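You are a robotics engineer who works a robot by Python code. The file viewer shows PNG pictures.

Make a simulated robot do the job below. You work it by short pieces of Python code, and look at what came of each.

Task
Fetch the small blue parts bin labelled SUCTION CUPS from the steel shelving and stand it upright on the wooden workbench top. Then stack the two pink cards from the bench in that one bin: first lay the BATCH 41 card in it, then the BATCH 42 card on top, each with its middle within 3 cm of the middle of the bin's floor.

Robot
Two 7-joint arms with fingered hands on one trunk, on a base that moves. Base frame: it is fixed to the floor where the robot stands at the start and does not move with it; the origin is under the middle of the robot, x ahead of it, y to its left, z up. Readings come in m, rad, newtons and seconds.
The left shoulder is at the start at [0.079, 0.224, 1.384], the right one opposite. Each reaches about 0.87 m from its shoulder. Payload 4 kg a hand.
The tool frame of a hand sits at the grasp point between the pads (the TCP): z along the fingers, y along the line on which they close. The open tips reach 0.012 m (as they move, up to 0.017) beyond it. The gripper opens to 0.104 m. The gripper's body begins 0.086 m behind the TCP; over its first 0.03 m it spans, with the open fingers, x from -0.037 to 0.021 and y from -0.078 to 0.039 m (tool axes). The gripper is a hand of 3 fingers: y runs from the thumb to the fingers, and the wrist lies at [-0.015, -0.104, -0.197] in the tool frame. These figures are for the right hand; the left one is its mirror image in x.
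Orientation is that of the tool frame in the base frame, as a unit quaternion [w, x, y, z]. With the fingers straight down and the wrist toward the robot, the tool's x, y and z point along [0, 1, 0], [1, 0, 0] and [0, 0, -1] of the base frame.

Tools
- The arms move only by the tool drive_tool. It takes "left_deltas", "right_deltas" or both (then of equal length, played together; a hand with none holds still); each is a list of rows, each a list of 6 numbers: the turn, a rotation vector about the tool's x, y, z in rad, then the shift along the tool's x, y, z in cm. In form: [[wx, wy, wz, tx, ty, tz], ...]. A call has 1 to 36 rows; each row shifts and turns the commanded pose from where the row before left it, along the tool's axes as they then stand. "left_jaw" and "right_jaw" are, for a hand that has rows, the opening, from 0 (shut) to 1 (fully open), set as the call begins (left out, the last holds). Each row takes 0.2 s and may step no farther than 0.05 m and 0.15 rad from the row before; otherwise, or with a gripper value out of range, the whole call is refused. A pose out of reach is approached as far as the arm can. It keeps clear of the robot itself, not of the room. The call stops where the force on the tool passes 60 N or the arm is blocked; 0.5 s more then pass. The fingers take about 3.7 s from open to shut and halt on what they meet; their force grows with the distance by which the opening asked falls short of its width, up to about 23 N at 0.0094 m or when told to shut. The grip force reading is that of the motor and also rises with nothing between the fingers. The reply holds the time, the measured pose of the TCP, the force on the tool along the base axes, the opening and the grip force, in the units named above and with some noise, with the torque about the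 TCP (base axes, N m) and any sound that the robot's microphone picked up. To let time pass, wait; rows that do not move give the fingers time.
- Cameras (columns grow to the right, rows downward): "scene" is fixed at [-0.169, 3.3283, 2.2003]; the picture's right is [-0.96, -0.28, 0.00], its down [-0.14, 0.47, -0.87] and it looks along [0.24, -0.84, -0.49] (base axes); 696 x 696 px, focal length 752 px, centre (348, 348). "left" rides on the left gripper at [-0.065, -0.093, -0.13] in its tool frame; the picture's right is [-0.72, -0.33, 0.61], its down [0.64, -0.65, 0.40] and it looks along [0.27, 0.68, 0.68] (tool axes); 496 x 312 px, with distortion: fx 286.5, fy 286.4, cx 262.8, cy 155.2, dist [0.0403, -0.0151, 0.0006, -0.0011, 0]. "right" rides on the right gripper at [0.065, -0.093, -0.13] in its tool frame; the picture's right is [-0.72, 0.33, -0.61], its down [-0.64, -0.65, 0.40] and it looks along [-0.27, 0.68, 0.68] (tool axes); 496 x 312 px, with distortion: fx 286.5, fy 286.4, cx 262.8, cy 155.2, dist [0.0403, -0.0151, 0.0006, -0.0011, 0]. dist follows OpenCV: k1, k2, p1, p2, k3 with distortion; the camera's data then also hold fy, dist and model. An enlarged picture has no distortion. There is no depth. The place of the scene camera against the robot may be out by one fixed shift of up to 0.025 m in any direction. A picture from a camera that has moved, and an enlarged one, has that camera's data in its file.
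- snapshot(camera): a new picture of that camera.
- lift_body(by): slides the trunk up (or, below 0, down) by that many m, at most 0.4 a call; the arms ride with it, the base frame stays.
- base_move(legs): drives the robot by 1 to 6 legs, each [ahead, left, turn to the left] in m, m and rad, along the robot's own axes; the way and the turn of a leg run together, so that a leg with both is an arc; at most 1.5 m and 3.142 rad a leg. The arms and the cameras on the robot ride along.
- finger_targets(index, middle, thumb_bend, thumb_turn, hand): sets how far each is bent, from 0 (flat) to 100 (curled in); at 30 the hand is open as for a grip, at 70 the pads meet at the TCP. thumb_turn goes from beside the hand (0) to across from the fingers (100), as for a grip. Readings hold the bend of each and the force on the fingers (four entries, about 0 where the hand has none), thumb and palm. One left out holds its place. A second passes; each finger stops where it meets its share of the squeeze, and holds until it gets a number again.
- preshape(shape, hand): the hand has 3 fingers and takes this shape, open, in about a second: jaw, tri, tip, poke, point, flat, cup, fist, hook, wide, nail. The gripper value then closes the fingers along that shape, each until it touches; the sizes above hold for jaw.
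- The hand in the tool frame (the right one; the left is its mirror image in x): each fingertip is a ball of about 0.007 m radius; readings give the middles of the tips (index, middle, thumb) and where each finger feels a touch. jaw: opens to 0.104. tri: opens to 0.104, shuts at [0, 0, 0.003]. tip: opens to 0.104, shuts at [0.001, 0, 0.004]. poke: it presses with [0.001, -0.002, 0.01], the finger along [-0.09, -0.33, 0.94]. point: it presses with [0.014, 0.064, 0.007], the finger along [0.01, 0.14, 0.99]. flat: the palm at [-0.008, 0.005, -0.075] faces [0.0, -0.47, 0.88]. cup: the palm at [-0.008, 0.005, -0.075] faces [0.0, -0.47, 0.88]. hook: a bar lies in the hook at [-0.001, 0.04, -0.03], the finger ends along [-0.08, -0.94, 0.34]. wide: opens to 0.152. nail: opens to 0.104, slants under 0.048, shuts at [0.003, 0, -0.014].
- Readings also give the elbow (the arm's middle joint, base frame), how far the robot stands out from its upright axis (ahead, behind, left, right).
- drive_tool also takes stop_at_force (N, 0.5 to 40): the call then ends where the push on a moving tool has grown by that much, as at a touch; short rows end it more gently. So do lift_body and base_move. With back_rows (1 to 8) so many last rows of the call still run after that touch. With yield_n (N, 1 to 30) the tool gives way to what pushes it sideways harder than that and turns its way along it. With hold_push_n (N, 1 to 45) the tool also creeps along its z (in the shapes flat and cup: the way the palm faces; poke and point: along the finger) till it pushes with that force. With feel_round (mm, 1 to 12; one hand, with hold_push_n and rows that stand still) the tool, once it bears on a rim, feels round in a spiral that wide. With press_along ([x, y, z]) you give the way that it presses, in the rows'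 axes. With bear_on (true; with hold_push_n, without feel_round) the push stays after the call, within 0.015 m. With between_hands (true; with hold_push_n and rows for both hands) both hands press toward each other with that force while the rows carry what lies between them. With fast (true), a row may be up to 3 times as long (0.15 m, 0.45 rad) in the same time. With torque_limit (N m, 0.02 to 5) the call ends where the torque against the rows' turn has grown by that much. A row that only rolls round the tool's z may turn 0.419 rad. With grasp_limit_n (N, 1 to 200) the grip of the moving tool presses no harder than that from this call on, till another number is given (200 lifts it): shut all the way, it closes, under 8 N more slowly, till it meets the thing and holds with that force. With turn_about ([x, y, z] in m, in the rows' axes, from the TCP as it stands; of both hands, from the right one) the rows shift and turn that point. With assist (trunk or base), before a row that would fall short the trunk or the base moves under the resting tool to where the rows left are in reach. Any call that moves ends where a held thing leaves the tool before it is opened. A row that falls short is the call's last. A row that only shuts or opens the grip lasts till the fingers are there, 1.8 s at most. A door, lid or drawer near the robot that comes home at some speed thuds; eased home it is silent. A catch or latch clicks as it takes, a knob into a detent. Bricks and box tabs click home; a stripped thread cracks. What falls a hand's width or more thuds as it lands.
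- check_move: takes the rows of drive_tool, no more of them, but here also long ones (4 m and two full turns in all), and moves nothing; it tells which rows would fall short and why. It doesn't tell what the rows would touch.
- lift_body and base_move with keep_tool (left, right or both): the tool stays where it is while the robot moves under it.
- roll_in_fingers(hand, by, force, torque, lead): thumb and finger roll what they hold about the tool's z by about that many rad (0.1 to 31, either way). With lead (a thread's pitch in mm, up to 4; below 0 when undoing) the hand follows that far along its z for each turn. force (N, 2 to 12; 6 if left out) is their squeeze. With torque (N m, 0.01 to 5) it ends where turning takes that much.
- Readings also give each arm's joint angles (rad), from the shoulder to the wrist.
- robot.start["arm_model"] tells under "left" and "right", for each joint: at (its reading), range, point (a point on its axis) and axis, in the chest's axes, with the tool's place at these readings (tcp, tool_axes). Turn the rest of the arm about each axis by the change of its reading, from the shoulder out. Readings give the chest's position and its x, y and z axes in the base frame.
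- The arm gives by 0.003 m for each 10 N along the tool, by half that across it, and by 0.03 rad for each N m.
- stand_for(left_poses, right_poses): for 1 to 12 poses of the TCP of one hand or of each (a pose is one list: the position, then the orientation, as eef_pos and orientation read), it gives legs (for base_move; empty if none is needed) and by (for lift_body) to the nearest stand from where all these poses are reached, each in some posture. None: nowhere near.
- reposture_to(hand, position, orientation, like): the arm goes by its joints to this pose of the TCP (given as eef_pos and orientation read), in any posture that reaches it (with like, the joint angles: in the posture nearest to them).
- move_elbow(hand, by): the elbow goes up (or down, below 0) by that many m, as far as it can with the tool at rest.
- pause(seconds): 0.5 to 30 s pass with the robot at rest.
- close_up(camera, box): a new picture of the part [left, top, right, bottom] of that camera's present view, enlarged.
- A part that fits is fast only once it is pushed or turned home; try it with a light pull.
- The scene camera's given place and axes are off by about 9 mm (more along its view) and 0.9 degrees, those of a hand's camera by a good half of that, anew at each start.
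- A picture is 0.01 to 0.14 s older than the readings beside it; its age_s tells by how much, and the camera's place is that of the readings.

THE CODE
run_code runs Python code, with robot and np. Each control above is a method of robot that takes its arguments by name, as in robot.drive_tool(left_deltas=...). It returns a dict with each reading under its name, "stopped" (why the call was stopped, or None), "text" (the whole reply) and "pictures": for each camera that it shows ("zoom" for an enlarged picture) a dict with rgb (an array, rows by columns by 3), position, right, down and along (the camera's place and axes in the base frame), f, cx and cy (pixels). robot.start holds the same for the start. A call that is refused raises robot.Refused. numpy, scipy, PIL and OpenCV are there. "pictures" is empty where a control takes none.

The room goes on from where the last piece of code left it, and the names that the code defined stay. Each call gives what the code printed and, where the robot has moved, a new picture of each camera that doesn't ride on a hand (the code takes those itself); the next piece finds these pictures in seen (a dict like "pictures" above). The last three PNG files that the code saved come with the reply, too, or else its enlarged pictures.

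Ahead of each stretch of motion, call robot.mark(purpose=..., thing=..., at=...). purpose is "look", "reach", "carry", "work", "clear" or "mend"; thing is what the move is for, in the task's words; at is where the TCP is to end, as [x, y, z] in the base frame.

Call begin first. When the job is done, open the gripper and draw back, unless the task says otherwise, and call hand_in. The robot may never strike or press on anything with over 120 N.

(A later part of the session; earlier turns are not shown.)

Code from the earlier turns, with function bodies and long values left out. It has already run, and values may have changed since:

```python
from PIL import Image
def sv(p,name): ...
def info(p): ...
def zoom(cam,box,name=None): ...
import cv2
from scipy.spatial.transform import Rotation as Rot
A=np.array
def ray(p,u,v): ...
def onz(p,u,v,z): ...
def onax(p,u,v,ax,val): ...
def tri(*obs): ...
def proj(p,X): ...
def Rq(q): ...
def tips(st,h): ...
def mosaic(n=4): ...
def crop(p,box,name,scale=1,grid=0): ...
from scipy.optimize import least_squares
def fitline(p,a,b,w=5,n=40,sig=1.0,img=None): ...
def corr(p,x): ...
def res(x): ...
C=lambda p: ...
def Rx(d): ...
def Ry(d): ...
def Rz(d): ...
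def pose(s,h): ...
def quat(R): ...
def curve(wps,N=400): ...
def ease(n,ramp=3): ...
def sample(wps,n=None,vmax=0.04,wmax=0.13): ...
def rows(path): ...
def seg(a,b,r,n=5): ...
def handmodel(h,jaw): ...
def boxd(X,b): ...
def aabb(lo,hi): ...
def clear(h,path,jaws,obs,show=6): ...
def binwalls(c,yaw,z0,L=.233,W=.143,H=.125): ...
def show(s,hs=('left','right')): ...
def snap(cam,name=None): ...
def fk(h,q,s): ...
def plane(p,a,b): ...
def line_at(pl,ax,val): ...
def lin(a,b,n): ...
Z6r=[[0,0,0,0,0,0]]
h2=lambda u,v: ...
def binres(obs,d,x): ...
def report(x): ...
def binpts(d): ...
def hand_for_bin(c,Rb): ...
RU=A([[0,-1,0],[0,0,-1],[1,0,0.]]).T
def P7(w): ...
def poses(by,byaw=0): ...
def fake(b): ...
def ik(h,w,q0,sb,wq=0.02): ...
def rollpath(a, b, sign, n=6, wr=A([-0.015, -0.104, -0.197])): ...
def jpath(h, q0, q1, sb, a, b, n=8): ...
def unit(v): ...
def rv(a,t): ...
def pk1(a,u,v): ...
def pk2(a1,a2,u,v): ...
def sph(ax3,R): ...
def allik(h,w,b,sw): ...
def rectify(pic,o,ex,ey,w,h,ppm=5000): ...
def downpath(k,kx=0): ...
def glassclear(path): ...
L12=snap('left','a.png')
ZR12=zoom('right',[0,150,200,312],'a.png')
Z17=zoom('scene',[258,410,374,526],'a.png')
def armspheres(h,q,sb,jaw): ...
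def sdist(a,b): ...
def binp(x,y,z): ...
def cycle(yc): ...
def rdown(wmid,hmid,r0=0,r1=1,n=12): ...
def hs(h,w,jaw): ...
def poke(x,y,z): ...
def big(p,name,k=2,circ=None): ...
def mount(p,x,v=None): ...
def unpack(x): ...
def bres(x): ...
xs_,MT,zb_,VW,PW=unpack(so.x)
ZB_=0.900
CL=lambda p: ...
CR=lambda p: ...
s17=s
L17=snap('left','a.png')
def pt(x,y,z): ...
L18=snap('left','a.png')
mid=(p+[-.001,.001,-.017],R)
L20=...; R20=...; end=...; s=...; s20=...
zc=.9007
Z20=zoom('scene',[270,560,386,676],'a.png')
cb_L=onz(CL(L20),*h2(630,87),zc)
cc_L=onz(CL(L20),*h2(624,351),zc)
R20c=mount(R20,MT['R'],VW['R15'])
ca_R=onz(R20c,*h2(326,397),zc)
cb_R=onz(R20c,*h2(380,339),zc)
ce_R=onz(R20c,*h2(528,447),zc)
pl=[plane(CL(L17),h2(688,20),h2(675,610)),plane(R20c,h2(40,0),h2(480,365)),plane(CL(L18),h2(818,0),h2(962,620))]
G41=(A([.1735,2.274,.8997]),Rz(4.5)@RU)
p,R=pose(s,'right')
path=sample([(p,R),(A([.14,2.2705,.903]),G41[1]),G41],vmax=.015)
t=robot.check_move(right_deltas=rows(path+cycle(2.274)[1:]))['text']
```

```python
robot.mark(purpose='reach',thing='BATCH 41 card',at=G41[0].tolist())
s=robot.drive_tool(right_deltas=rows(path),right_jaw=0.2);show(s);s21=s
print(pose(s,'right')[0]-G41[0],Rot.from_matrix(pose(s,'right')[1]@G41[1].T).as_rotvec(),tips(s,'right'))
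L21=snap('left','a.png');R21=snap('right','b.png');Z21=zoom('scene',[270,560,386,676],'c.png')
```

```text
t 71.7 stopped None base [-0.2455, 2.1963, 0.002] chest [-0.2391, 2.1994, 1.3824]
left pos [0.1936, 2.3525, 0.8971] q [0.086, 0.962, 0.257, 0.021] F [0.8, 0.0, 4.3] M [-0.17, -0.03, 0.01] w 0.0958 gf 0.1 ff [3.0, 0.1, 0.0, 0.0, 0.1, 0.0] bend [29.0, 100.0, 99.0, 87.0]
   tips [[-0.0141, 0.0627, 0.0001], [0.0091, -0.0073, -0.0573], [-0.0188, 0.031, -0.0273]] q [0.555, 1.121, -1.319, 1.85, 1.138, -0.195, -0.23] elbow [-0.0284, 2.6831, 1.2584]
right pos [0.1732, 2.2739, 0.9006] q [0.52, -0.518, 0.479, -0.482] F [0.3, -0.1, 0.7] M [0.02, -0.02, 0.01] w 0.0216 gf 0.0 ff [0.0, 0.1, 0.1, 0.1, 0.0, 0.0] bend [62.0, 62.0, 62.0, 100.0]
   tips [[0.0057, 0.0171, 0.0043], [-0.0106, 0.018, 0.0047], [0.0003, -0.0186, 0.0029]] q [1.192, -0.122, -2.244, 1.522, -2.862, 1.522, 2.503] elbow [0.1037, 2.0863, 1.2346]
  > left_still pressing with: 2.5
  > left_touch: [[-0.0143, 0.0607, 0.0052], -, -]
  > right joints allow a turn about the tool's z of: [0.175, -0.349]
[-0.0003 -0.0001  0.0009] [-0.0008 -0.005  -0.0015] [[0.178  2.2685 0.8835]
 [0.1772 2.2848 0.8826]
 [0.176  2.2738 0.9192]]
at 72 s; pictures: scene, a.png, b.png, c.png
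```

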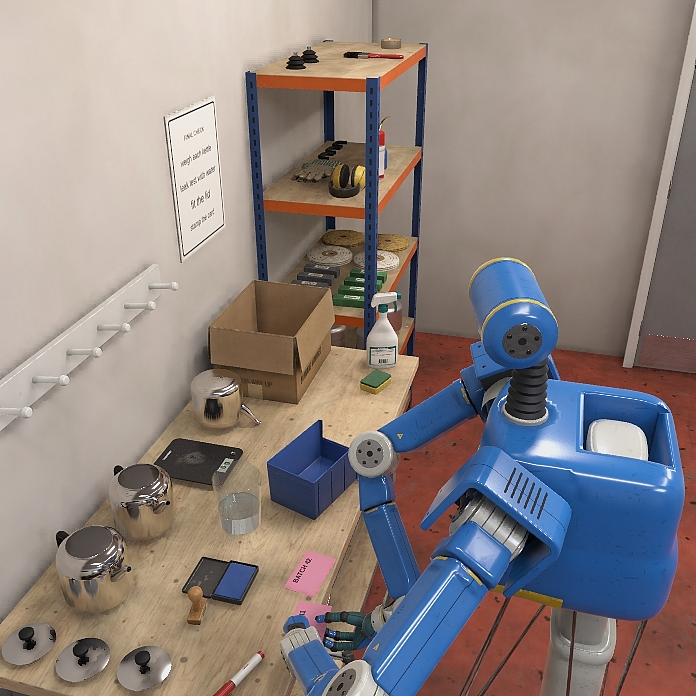

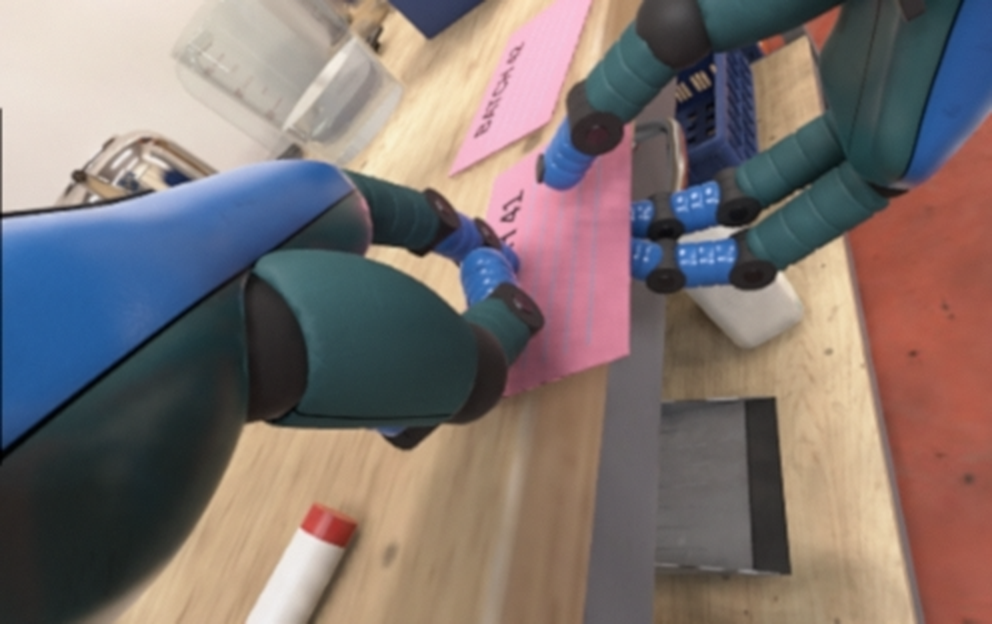

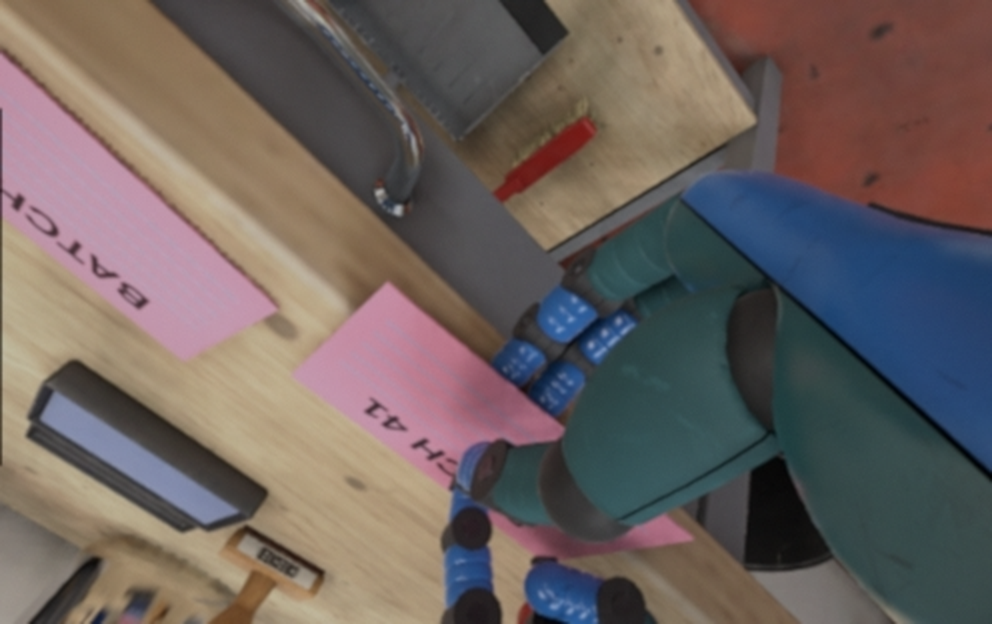

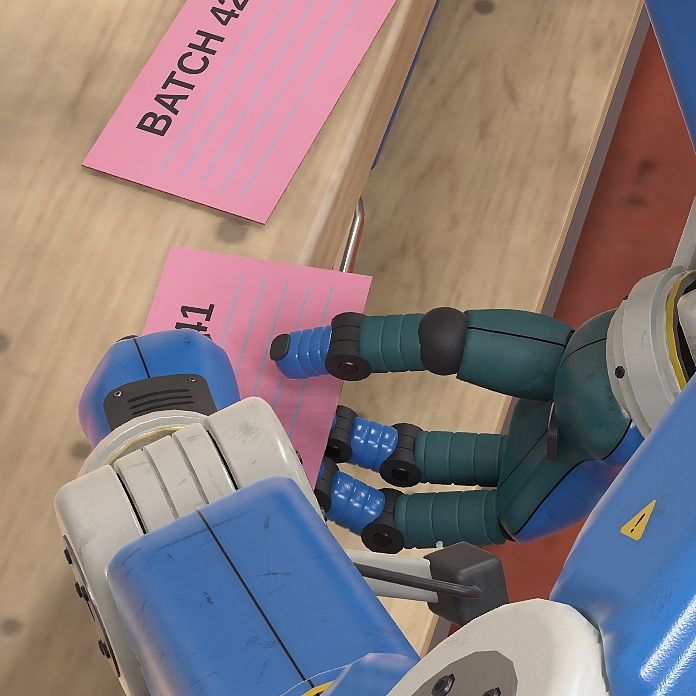

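```python
s=robot.drive_tool(right_deltas=Z6r*2,right_jaw=0.0,grasp_limit_n=9);show(s);s22=s
print(tips(s,'right'))
L22=snap('left','a.png');R22=snap('right','b.png');Z22=zoom('scene',[270,560,386,676],'c.png')
```

```text
t 73.5 stopped None base [-0.2455, 2.1962, 0.002] chest [-0.2385, 2.1992, 1.3824]
left pos [0.1939, 2.3522, 0.8973] q [0.085, 0.962, 0.257, 0.022] F [0.3, 0.2, 2.0] M [-0.07, 0.0, 0.01] w 0.0958 gf 0.0 ff [2.0, 0.0, 0.1, 0.0, 0.0, 0.1] bend [29.0, 100.0, 99.0, 87.0]
   tips [[-0.014, 0.0633, 0.0001], [0.0091, -0.0073, -0.0573], [-0.0188, 0.031, -0.0273]] q [0.55, 1.121, -1.312, 1.852, 1.129, -0.204, -0.225] elbow [-0.0288, 2.6843, 1.2582]
right pos [0.1731, 2.2738, 0.9002] q [0.52, -0.519, 0.479, -0.481] F [-0.4, -0.2, -0.1] M [0.0, 0.03, 0.0] w 0.0 gf 9.0 ff [6.2, 2.3, 0.1, 0.0, 7.5, 0.0] bend [70.0, 71.0, 69.0, 100.0]
   tips [[0.0057, 0.0035, 0.0036], [-0.0119, 0.0041, 0.0043], [-0.0003, -0.0074, 0.0014]] q [1.192, -0.122, -2.244, 1.522, -2.862, 1.522, 2.503] elbow [0.1037, 2.0863, 1.2346]
  > left_mean force: [-0.22, 0.56, 2.59]
  > left_still pressing with: 2.5
  > left_touch: [[-0.0144, 0.0617, 0.0056], -, -]
  > right_mean force: [-0.29, -0.15, -0.2]
  > right_touch: [[0.0066, 0.0001, 0.0046], [-0.011, -0.0005, 0.0045], [-0.0006, -0.0032, 0.0018]]
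  > right joints allow a turn about the tool's z of: [0.175, -0.349]
[[0.1771 2.2684 0.8967]
 [0.1765 2.286  0.8961]
 [0.1744 2.2742 0.9076]]
at 74 s; pictures: scene, a.png, b.png, c.png
```

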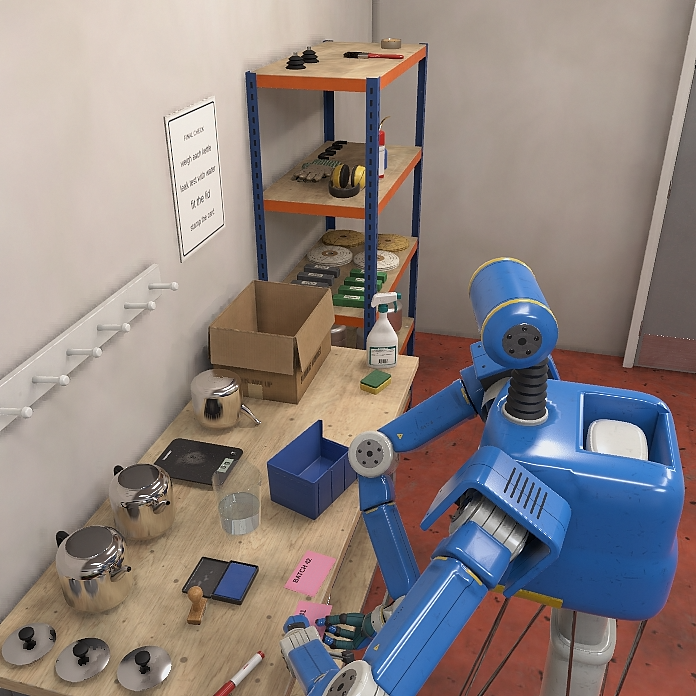

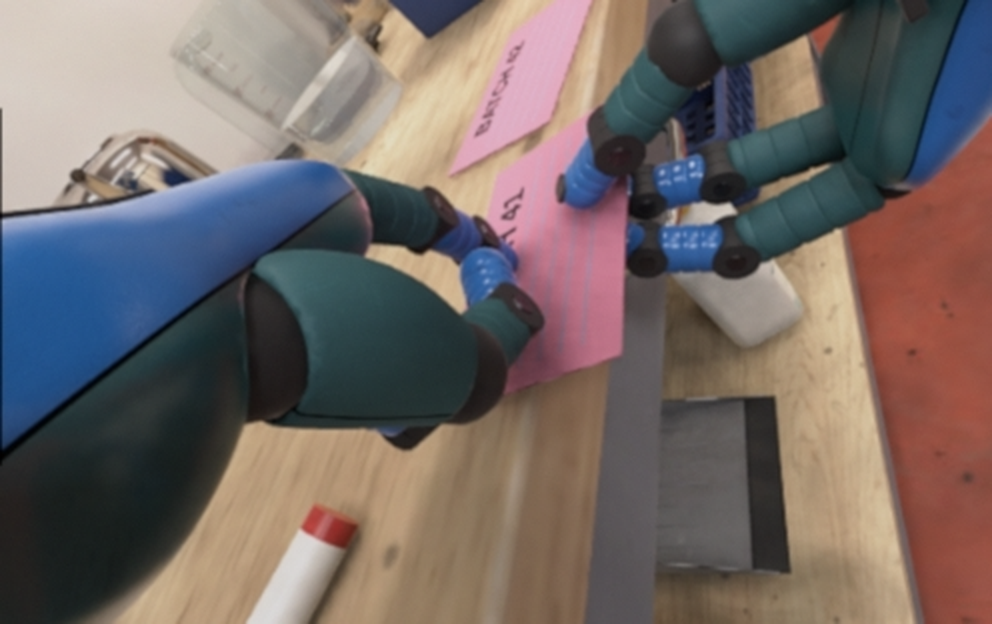

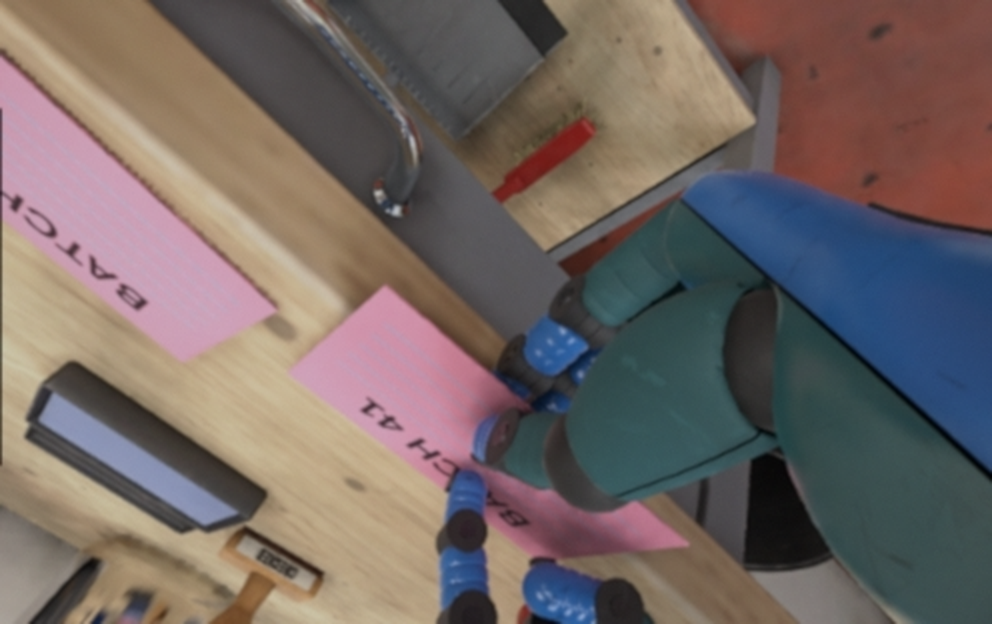

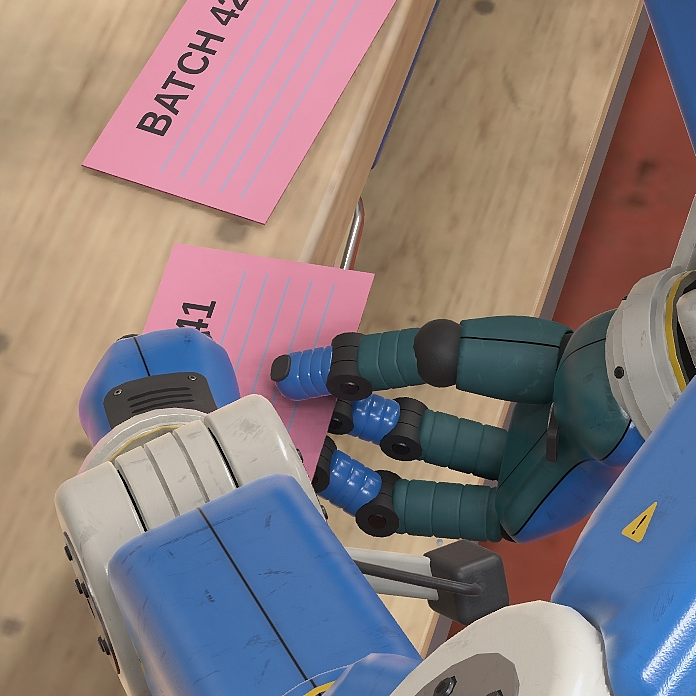

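```python
p,R=pose(s,'left')
up=(p+[.022,.0,.042],R)
robot.mark(purpose='clear',thing='BATCH 41 card',at=up[0].tolist())
s=robot.drive_tool(left_deltas=rows(sample([(p,R),(p+[.002,0,.014],R),up],n=5)));show(s);s23=s
L23=snap('left','a.png');R23=snap('right','b.png');Z23=zoom('scene',[270,560,386,676],'c.png')
```

```text
t 74.9 stopped None base [-0.2455, 2.1963, 0.002] chest [-0.2387, 2.1993, 1.3802]
left pos [0.2166, 2.3525, 0.9392] q [0.083, 0.963, 0.257, 0.021] F [-0.5, 0.2, 0.0] M [0.01, -0.02, 0.0] w 0.0958 gf 0.0 ff [0.0, 0.0, 0.0, 0.0, 0.1, 0.0] bend [29.0, 100.0, 99.0, 87.0]
   tips [[-0.014, 0.0633, 0.0001], [0.0091, -0.0073, -0.0573], [-0.0188, 0.031, -0.0273]] q [0.648, 1.178, -1.314, 1.908, 1.23, -0.255, -0.232] elbow [-0.0158, 2.6895, 1.2828]
right pos [0.1732, 2.2739, 0.9003] q [0.52, -0.519, 0.478, -0.481] F [-0.3, 0.1, -0.5] M [0.02, 0.03, 0.0] w 0.0 gf 9.3 ff [5.5, 2.5, 0.0, 0.1, 8.1, 0.1] bend [70.0, 70.0, 69.0, 100.0]
   tips [[0.0057, 0.0035, 0.0036], [-0.0119, 0.0041, 0.0043], [-0.0003, -0.0074, 0.0014]] q [1.192, -0.122, -2.244, 1.522, -2.862, 1.522, 2.503] elbow [0.1037, 2.0863, 1.2346]
  > right_touch: [[0.0059, -0.0016, 0.0042], [-0.0111, 0.0, 0.0029], [-0.0004, -0.0031, 0.0028]]
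  > left joints allow a turn about the tool's z of: [0.0, 0.0]
at 75 s; pictures: scene, a.png, b.png, c.png
```

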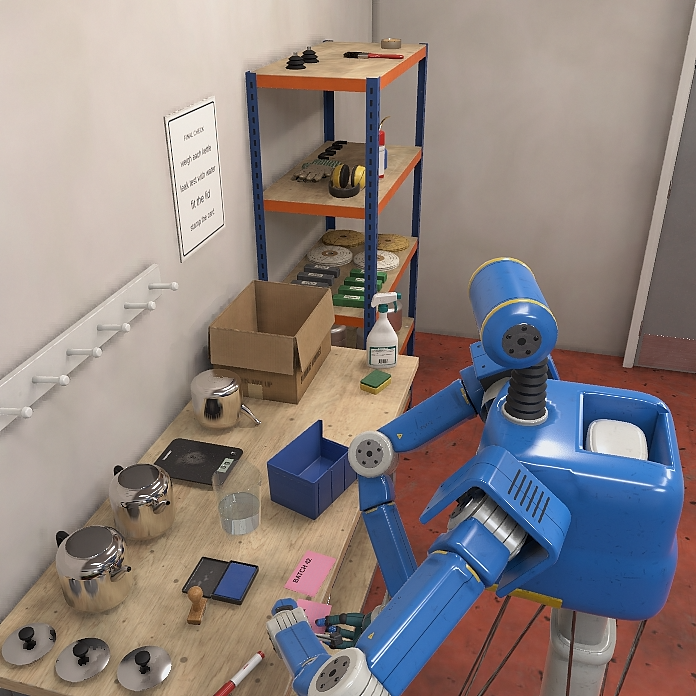

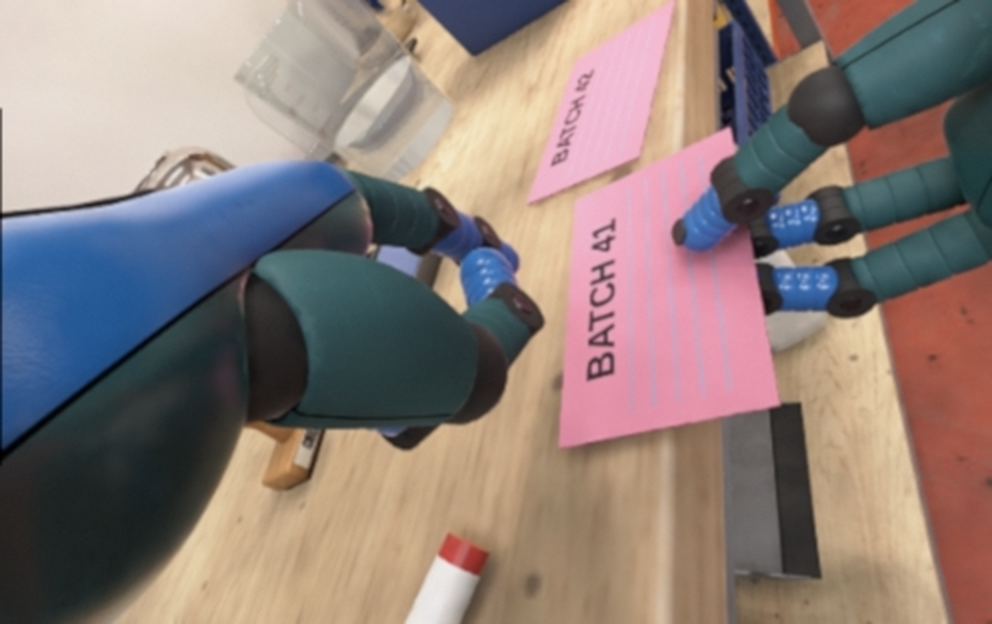

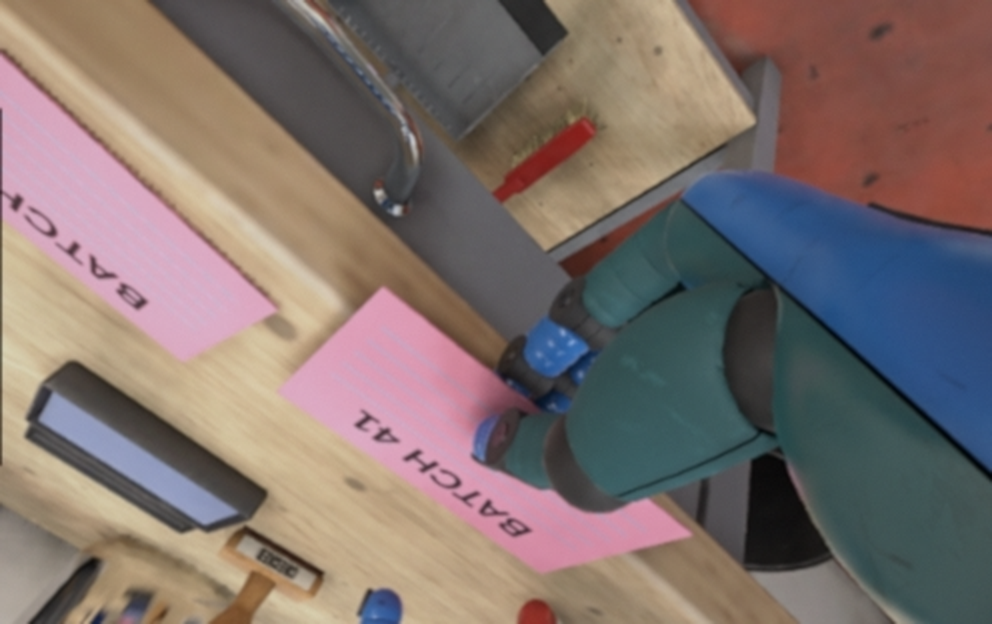

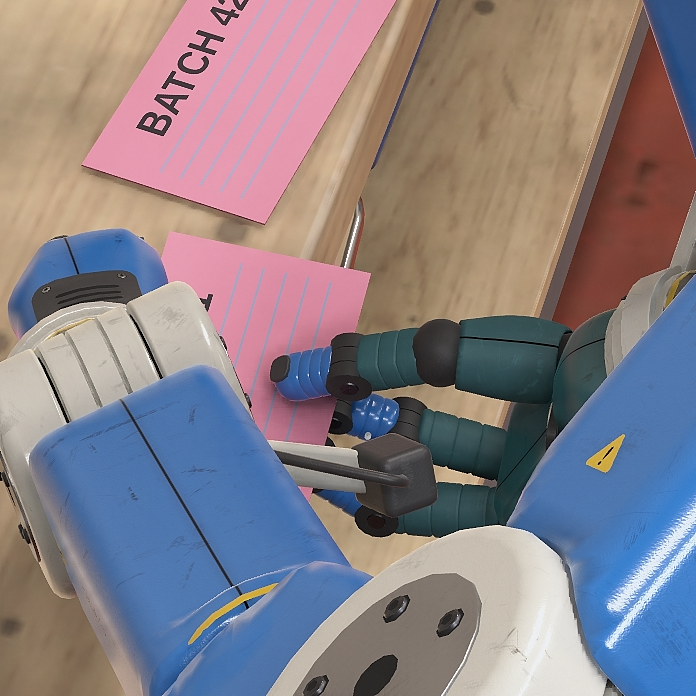

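```python
CW,CLn=.0752,.127
CP={'a':A([CW/2,-CLn/2,0]),'b':A([-CW/2,-CLn/2,0]),'c':A([-CW/2,CLn/2,0]),'d':A([CW/2,CLn/2,0])}
def fitcard(obs,x0):
    def f(x):
        R=Rot.from_rotvec(x[3:]).as_matrix();return np.concatenate([(proj(p,x[:3]+R@CP[k])-uv)/p['f']*np.linalg.norm(x[:3]-p['position'])*1000 for p,k,uv in obs])
    so=least_squares(f,x0);print('card',so.x[:3],Rot.from_rotvec(so.x[3:]).as_euler('ZYX',degrees=True),'res mm',so.fun.round(1));return so.x[:3],Rot.from_rotvec(so.x[3:]).as_matrix()
r23=mount(R23,MT['R'],VW['R15']);l23=CL(L23);z23=C(Z23)
cp,cR=fitcard([(r23,'a',h2(279,391)),(r23,'b',h2(383,287)),(r23,'c',h2(692,537)),(r23,'d',h2(544,573)),(l23,'a',h2(575,199)),(l23,'b',h2(729,127)),(l23,'c',h2(780,406)),(l23,'d',h2(559,447)),(z23,'a',(170,232)),(z23,'b',(370,272))],[.2,2.277,.903,0,0,.08])
p,R=pose(s,'right');HC=(R.T@(cp-p),R.T@cR);print('card in tool',HC[0],[(k,(HC[0]+HC[1]@v).round(4)) for k,v in CP.items()])
z17=C(Z17)
fb=onz(z17,77,541,ZB_);nf=onz(z17,627,384,ZB_);print(fb,nf,onax(z17,51,315,1,fb[1]+.002),onax(z17,638,158,1,nf[1]-.002),PW['bfl'])
rim=A([onz(z17,*uv,1.0245) for uv in[(49,316),(366,54),(640,157),(336,442)]]);print(rim,rim.mean(0),np.linalg.norm(rim-np.roll(rim,1,0),axis=1))
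print('R12',[onz(CR(ZR12),*uv,1.0245) for uv in[(107,20),(231,179),(100,277)]])
print('L12',[onz(CL(L12),*h2(*uv),1.0245) for uv in[(648,115),(890,176)]])
```

```text
card [0.2001 2.2804 0.9024] [ 4.3834 -4.6449 -1.3176] res mm [-0.7  0.8 -0.4  1.4 -0.9 -0.  -1.4  0.6  1.4  1.1  1.   1.3  0.4 -0.6  1.5  0.1  0.5 -0.4 -0.1  0.4]
card in tool [-0.0044 -0.002   0.0273] [('a', array([ 0.0593, -0.0062,  0.0645])), ('b', array([ 0.059 , -0.0004, -0.0105])), ('c', array([-0.068 ,  0.0022, -0.0098])), ('d', array([-0.0677, -0.0036,  0.0652]))]
[0.4217 1.9177 0.9   ] [0.2177 1.7487 0.9   ] [0.4259 1.9197 1.0233] [0.2141 1.7467 1.0252] [0.3503 1.709  0.9063]
[[0.4258 1.922  1.0245]
 [0.3555 1.6993 1.0245]
 [0.2137 1.7447 1.0245]
 [0.2835 1.9693 1.0245]] [0.3196 1.8338 1.0245] [0.15   0.2335 0.1489 0.2352]
R12 [array([0.426 , 1.9231, 1.0245]), array([0.3548, 1.7005, 1.0245]), array([0.214 , 1.7455, 1.0245])]
L12 [array([0.3485, 1.7029, 1.0245]), array([0.2158, 1.7453, 1.0245])]
at 75 s; pictures: none, as the robot has not moved
```

```python
BINC=A([.3196,1.834]);BYAW=-17.5;RBIN=Rz(BYAW);ZFL=.904
OBB=binwalls(BINC,BYAW,.900,L=.231,W=.149,H=.125);OBB['bench']=aabb([.190,1.07,.86],[.85,2.6,.900]);OBB['jug']=aabb([.405,1.94,.9],[.53,2.12,1.06])
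p,R=pose(s,'right')
for nm,a,c in [('PIP mid',(378,520),(850,301)),('PIP idx',(404,446),(832,229)),('thumb IP',(350,388),(745,206))]:
    X,e_=tri((C(Z22),*a),(l23,*h2(*c)));print(nm,R.T@(X-p),e_)
def hand_for_card(xe,ye,ze,phi,HC):
    Rc=RBIN@Ry(phi);c=binp(xe,ye,ze)-Rc@A([CW/2,0,0]);Rh=Rc@HC[1].T
    return (c-Rh@HC[0],Rh)
IN=hand_for_card(.045,0,ZFL,63,HC);AB=hand_for_card(.032,0,1.0,60,HC)
print(IN[0],RBIN.T@(IN[0]-binp(0,0,0)))
wps=[(p,R),(p+[-.002,-.035,.022],R),(A([.195,2.12,1.01]),Rz(-3)@Ry(20)@RU),(binp(-.025,.10,1.108),Rz(-14)@Ry(50)@RU),hand_for_card(.028,.008,1.035,57,HC),AB]
pthR=sample(wps,vmax=.04,wmax=.12);n=len(pthR)-1;print(n)
def cardclear(path,HC,obs,show=3):
    G=A([[x,y,0] for x in np.linspace(-CW/2,CW/2,7) for y in np.linspace(-CLn/2,CLn/2,11)])@HC[1].T+HC[0];out={}
    for on,bx in obs.items(): d=[boxd(w[0]+G@w[1].T,bx).min() for w in path];out[on]=(round(min(d),4),int(np.argmin(d)))
    print('   card',out)
dense=sample(wps,n=80)
clear('right',dense,0,OBB,4);cardclear(dense,HC,OBB)
pin=lin(AB,IN,10);clear('right',pin,0,OBB,4);cardclear(pin,HC,OBB)
hov42=pt(.256,2.144,ZB_+.014)
pl=sample([pose(s,'left'),hov42],n=n-7);pthL=[pl[0]]*7+pl
print(A([sdist(hs('left',a,.9),hs('right',c,0)) for a,c in zip(pthL,pthR)]).round(3))
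print(robot.check_move(left_deltas=rows(pthL+[hov42]),right_deltas=rows(pthR+[IN]))['text'])
```

```text
PIP mid [ 0.0158  0.0783 -0.0219] [0.0002, 0.0002]
PIP idx [-0.0098  0.005  -0.0361] [0.0016, 0.0016]
thumb IP [-0.0164 -0.0269 -0.0194] [0.0004, 0.0004]
[0.333  1.8251 0.9619] [ 0.0155 -0.0045  0.9619]
20
   ('fingers', 'bench') (0.0044, 0)
   ('thumb', 'bench') (0.01, 0)
   ('fingers', 'near') (0.0411, 80)
   ('fingers', 'back') (0.0541, 50)
   card {'near': (np.float64(0.0215), 42), 'far': (np.float64(0.0395), 80), 'back': (np.float64(0.0163), 43), 'front': (np.float64(0.0505), 80), 'bench': (np.float64(0.001), 0), 'jug': (np.float64(0.0194), 60)}
   ('fingers', 'near') (0.0156, 9)
   ('palm', 'near') (0.0188, 10)
   ('thumb', 'far') (0.0394, 10)
   ('fingers', 'bench') (0.0479, 10)
   card {'near': (np.float64(0.0718), 3), 'far': (np.float64(0.0265), 10), 'back': (np.float64(0.0505), 2), 'front': (np.float64(0.0505), 5), 'bench': (np.float64(0.004), 10), 'jug': (np.float64(0.0634), 10)}
[0.063 0.064 0.068 0.078 0.094 0.112 0.132 0.154 0.175 0.19  0.202 0.213 0.228 0.245 0.261 0.276 0.296 0.312 0.311 0.303 0.299]
every row is in reach
left fingertips at the last pose, as now bent (base frame): [[0.256, 2.144, 0.919], [0.237, 2.224, 0.963], [0.234, 2.173, 0.94]]
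right fingertips at the last pose, as now bent (base frame): [[0.33, 1.82, 0.955], [0.335, 1.836, 0.955], [0.342, 1.822, 0.962]]
at 75 s; pictures: scene
```

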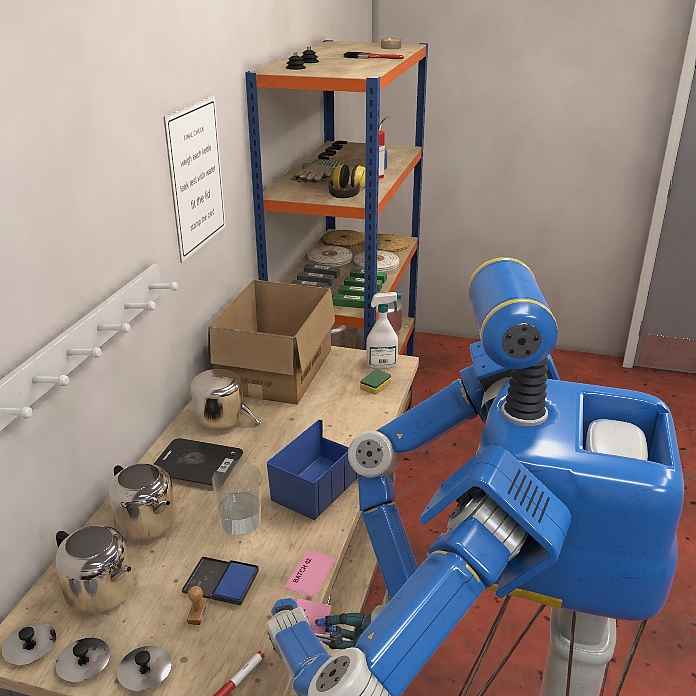

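```python
wps=[(p,R),(p+[-.002,-.035,.023],R),(A([.195,2.12,1.018]),Rz(-3)@Ry(20)@RU),(binp(-.025,.11,1.116),Rz(-14)@Ry(49)@RU),hand_for_card(.028,.010,1.04,57,HC),AB]
pthR=sample(wps,vmax=.037,wmax=.11);n=len(pthR)-1
cardclear(sample(wps,n=80),HC,OBB)
pl=sample([pose(s,'left'),hov42],n=n-7);pthL=[pl[0]]*7+pl
t=robot.check_move(left_deltas=rows(pthL+[hov42]),right_deltas=rows(pthR+[IN]))['text'];assert t.startswith('every')
robot.mark(purpose='carry',thing='BATCH 41 card',at=IN[0].tolist())
s=robot.drive_tool(left_deltas=rows(pthL),right_deltas=rows(pthR));show(s);s24=s
print(pose(s,'right')[0]-AB[0],Rot.from_matrix(pose(s,'right')[1]@AB[1].T).as_rotvec())
L24=snap('left','a.png');R24=snap('right','b.png');Z24=zoom('scene',[250,385,390,525],'c.png')
```

```text
card {'near': (np.float64(0.0288), 40), 'far': (np.float64(0.0395), 80), 'back': (np.float64(0.0261), 42), 'front': (np.float64(0.0505), 80), 'bench': (np.float64(0.001), 0), 'jug': (np.float64(0.0182), 60)}
t 80.3 stopped None base [-0.2455, 2.1963, 0.002] chest [-0.2378, 2.1951, 1.3813]
left pos [0.2342, 2.2047, 0.9084] q [0.086, 0.962, 0.257, 0.025] F [-0.2, 0.8, 0.5] M [0.0, 0.01, -0.02] w 0.0958 gf 0.0 ff [0.0, 0.0, 0.0, 0.0, 0.0, 0.0] bend [29.0, 100.0, 99.0, 87.0]
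   tips [[-0.014, 0.0633, 0.0001], [0.0091, -0.0073, -0.0573], [-0.0188, 0.031, -0.0273]] q [0.562, 0.716, -1.14, 1.738, 0.761, -0.52, 0.07] elbow [0.0123, 2.5945, 1.1771]
right pos [0.3198, 1.8292, 1.0542] q [0.135, -0.57, 0.791, -0.175] F [-0.6, -0.1, 0.2] M [-0.01, 0.01, 0.02] w 0.0 gf 9.6 ff [5.7, 2.8, 0.0, 0.0, 8.3, 0.0] bend [70.0, 70.0, 70.0, 100.0]
   tips [[0.0057, 0.0035, 0.0036], [-0.012, 0.0052, 0.0036], [-0.0008, -0.0075, 0.0028]] q [1.557, 1.178, -2.021, 1.473, -1.066, 1.107, 0.665] elbow [0.0741, 1.751, 1.4502]
  > right_touch: [[0.0056, 0.0, 0.004], [-0.0123, -0.0007, 0.0028], [0.0, -0.0032, 0.0026]]
  > left joints allow a turn about the tool's z of: [0.175, -1.745]
  > right joints allow a turn about the tool's z of: [5.061, -2.618]
[ 0.002  -0.0007 -0.0021] [0.0005 0.0006 0.0031]
at 80 s; pictures: scene, a.png, b.png, c.png
```

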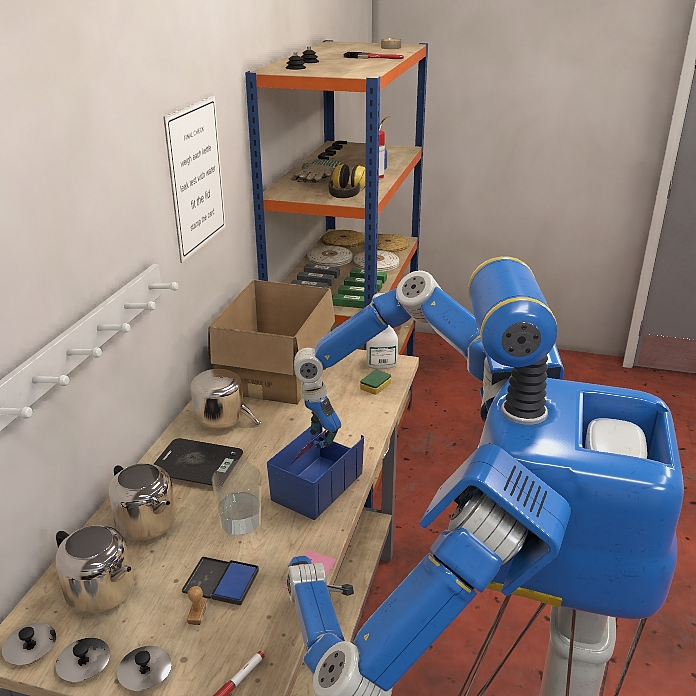

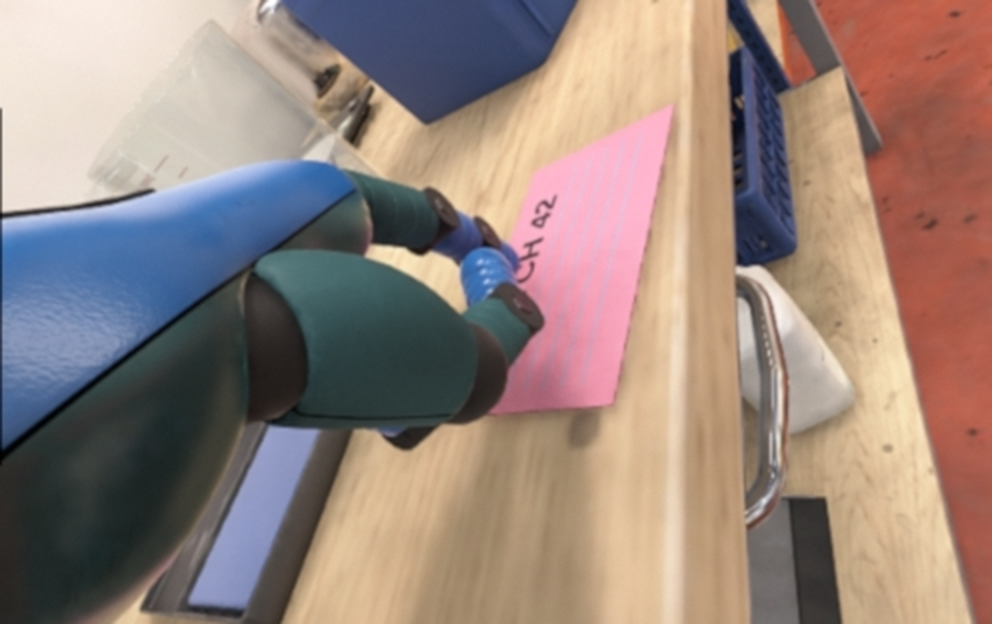

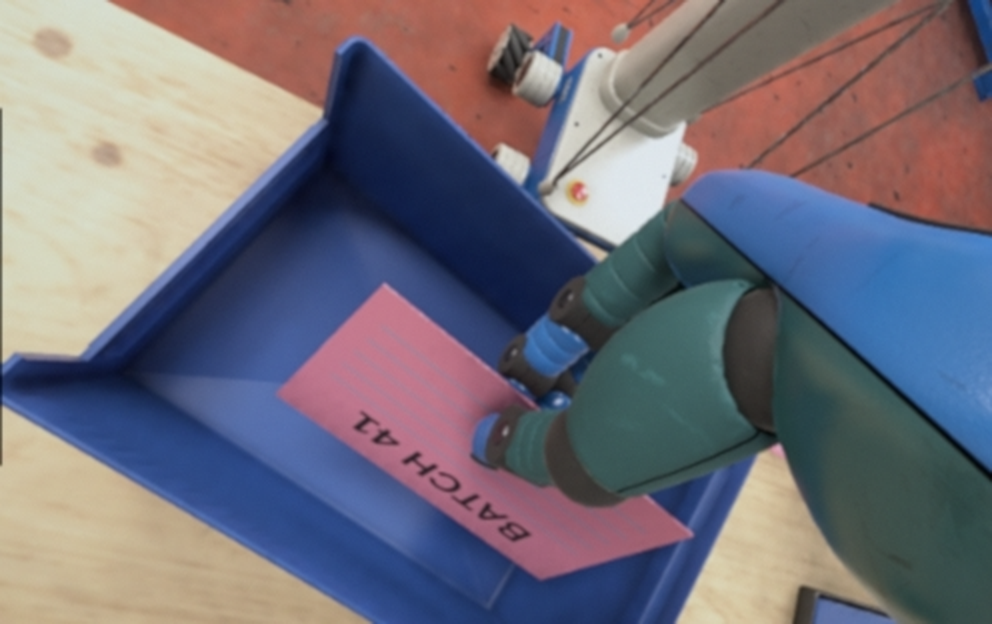

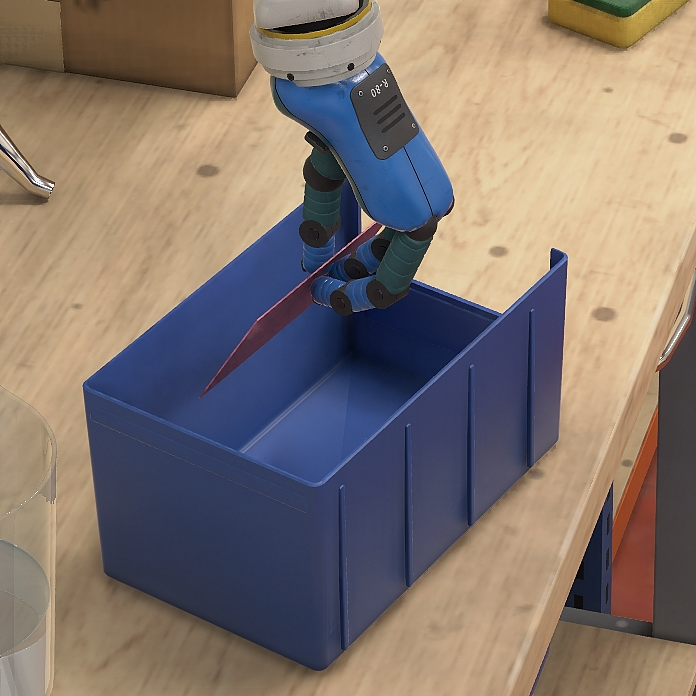

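```python
r24=CR(R24);z24=C(Z24)
tob=lambda X:(RBIN.T@(A(X)-binp(0,0,0)))
print('floor',[tob(onz(r24,*h2(*uv),.905)) for uv in[(128,371),(329,166),(489,608)]])
print('tri floor corner',tob(tri((r24,*h2(128,371)),(z17,376,276))[0]),'rim',tob(tri((r24,*h2(355,35)),(z17,640,157))[0]),[tob(onz(r24,*h2(*uv),1.0245)) for uv in[(355,35),(595,257),(2,403),(348,623),(678,620),(754,457)]])
cp,cR=fitcard([(r24,'a',h2(277,393)),(r24,'b',h2(385,283)),(r24,'c',h2(694,536)),(r24,'d',h2(540,579)),(z24,'d',(199,398)),(z24,'c',(258,319))],np.r_[AB[0]+AB[1]@HC[0],Rot.from_matrix(AB[1]@HC[1]).as_rotvec()])
p,R=pose(s,'right');HC2=(R.T@(cp-p),R.T@cR);print([(k,(HC2[0]+HC2[1]@v).round(4)) for k,v in CP.items()])
im=z24['rgb'].copy();X,rr=hs('right',(p,R),0)
for x_,r_ in zip(X,rr):
    uv=proj(z24,x_);cv2.circle(im,tuple(int(a) for a in uv),int(r_*z24['f']/((x_-z24['position'])@z24['along'])),(255,255,0),1)
Image.fromarray(im[0:400,150:550]).resize((1000,1000),Image.LANCZOS).save('a.png')
```

```text
floor [array([ 0.0659, -0.1088,  0.905 ]), array([-0.0679, -0.1076,  0.905 ]), array([0.0676, 0.1095, 0.905 ])]
tri floor corner [ 0.0656 -0.1085  0.9075] rim [-0.0728 -0.117   1.0231] [array([-0.071 , -0.1155,  1.0245]), array([-0.073 , -0.0004,  1.0245]), array([ 0.074 , -0.1105,  1.0245]), array([0.0782, 0.0004, 1.0245]), array([0.0194, 0.1155, 1.0245]), array([-0.0552,  0.1141,  1.0245])]
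card [0.3369 1.8322 1.033 ] [-16.5033  58.7711   1.6209] res mm [-0.4 -0.4 -0.6 -0.4  0.4  0.2  0.8  0.2  0.1 -0.2 -0.5  0.8]
[('a', array([ 0.0554, -0.0086,  0.0635])), ('b', array([ 0.0557, -0.0012, -0.0114])), ('c', array([-0.0713, -0.0005, -0.0118])), ('d', array([-0.0716, -0.0079,  0.063 ]))]
at 80 s; pictures: a.png
```

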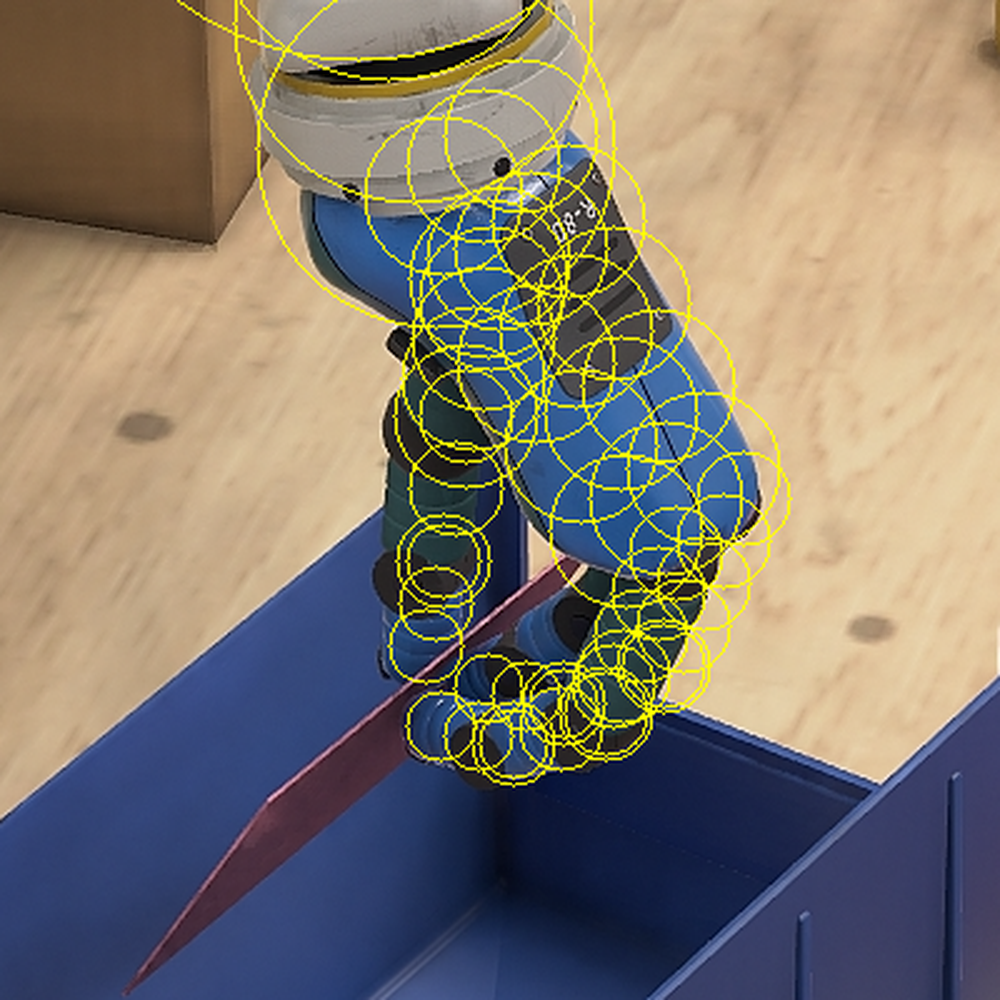

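```python
HC=HC2
IN=hand_for_card(.043,0,.9048,60,HC)
path=sample([(p,R),IN],vmax=.014)
clear('right',path,0,OBB,3);clear('right',[IN],.12,OBB,2)
s=robot.drive_tool(right_deltas=rows(path));show(s,['right']);s25=s
print(pose(s,'right')[0]-IN[0])
R25=snap('right','a.png');Z25=zoom('scene',[250,385,390,525],'b.png')
```

```text
('fingers', 'near') (0.0076, 8)
   ('palm', 'near') (0.0102, 10)
   ('fingers', 'bench') (0.0449, 10)
   ('fingers', 'near') (0.0078, 0)
   ('palm', 'near') (0.0102, 0)
t 82.6 stopped None base [-0.2455, 2.1963, 0.002] chest [-0.2377, 2.1951, 1.3813]
right pos [0.325, 1.8237, 0.9599] q [0.125, -0.574, 0.791, -0.169] F [0.0, 0.3, 0.4] M [-0.03, 0.0, 0.01] w 0.0 gf 8.7 ff [5.7, 2.7, 0.0, 0.0, 8.3, 0.0] bend [70.0, 70.0, 70.0, 100.0]
   tips [[0.0057, 0.0035, 0.0036], [-0.012, 0.0052, 0.0036], [-0.0008, -0.0075, 0.0028]] q [1.356, 1.016, -1.997, 1.251, -1.052, 1.025, 0.572] elbow [0.0963, 1.774, 1.3864]
  > right_touch: [[0.0057, -0.0002, 0.0041], [-0.0115, -0.0004, 0.0037], [0.0, -0.0029, 0.0033]]
  > right joints allow a turn about the tool's z of: [6.283, -2.618]
[-0.0012 -0.      0.0009]
at 83 s; pictures: scene, a.png, b.png
```

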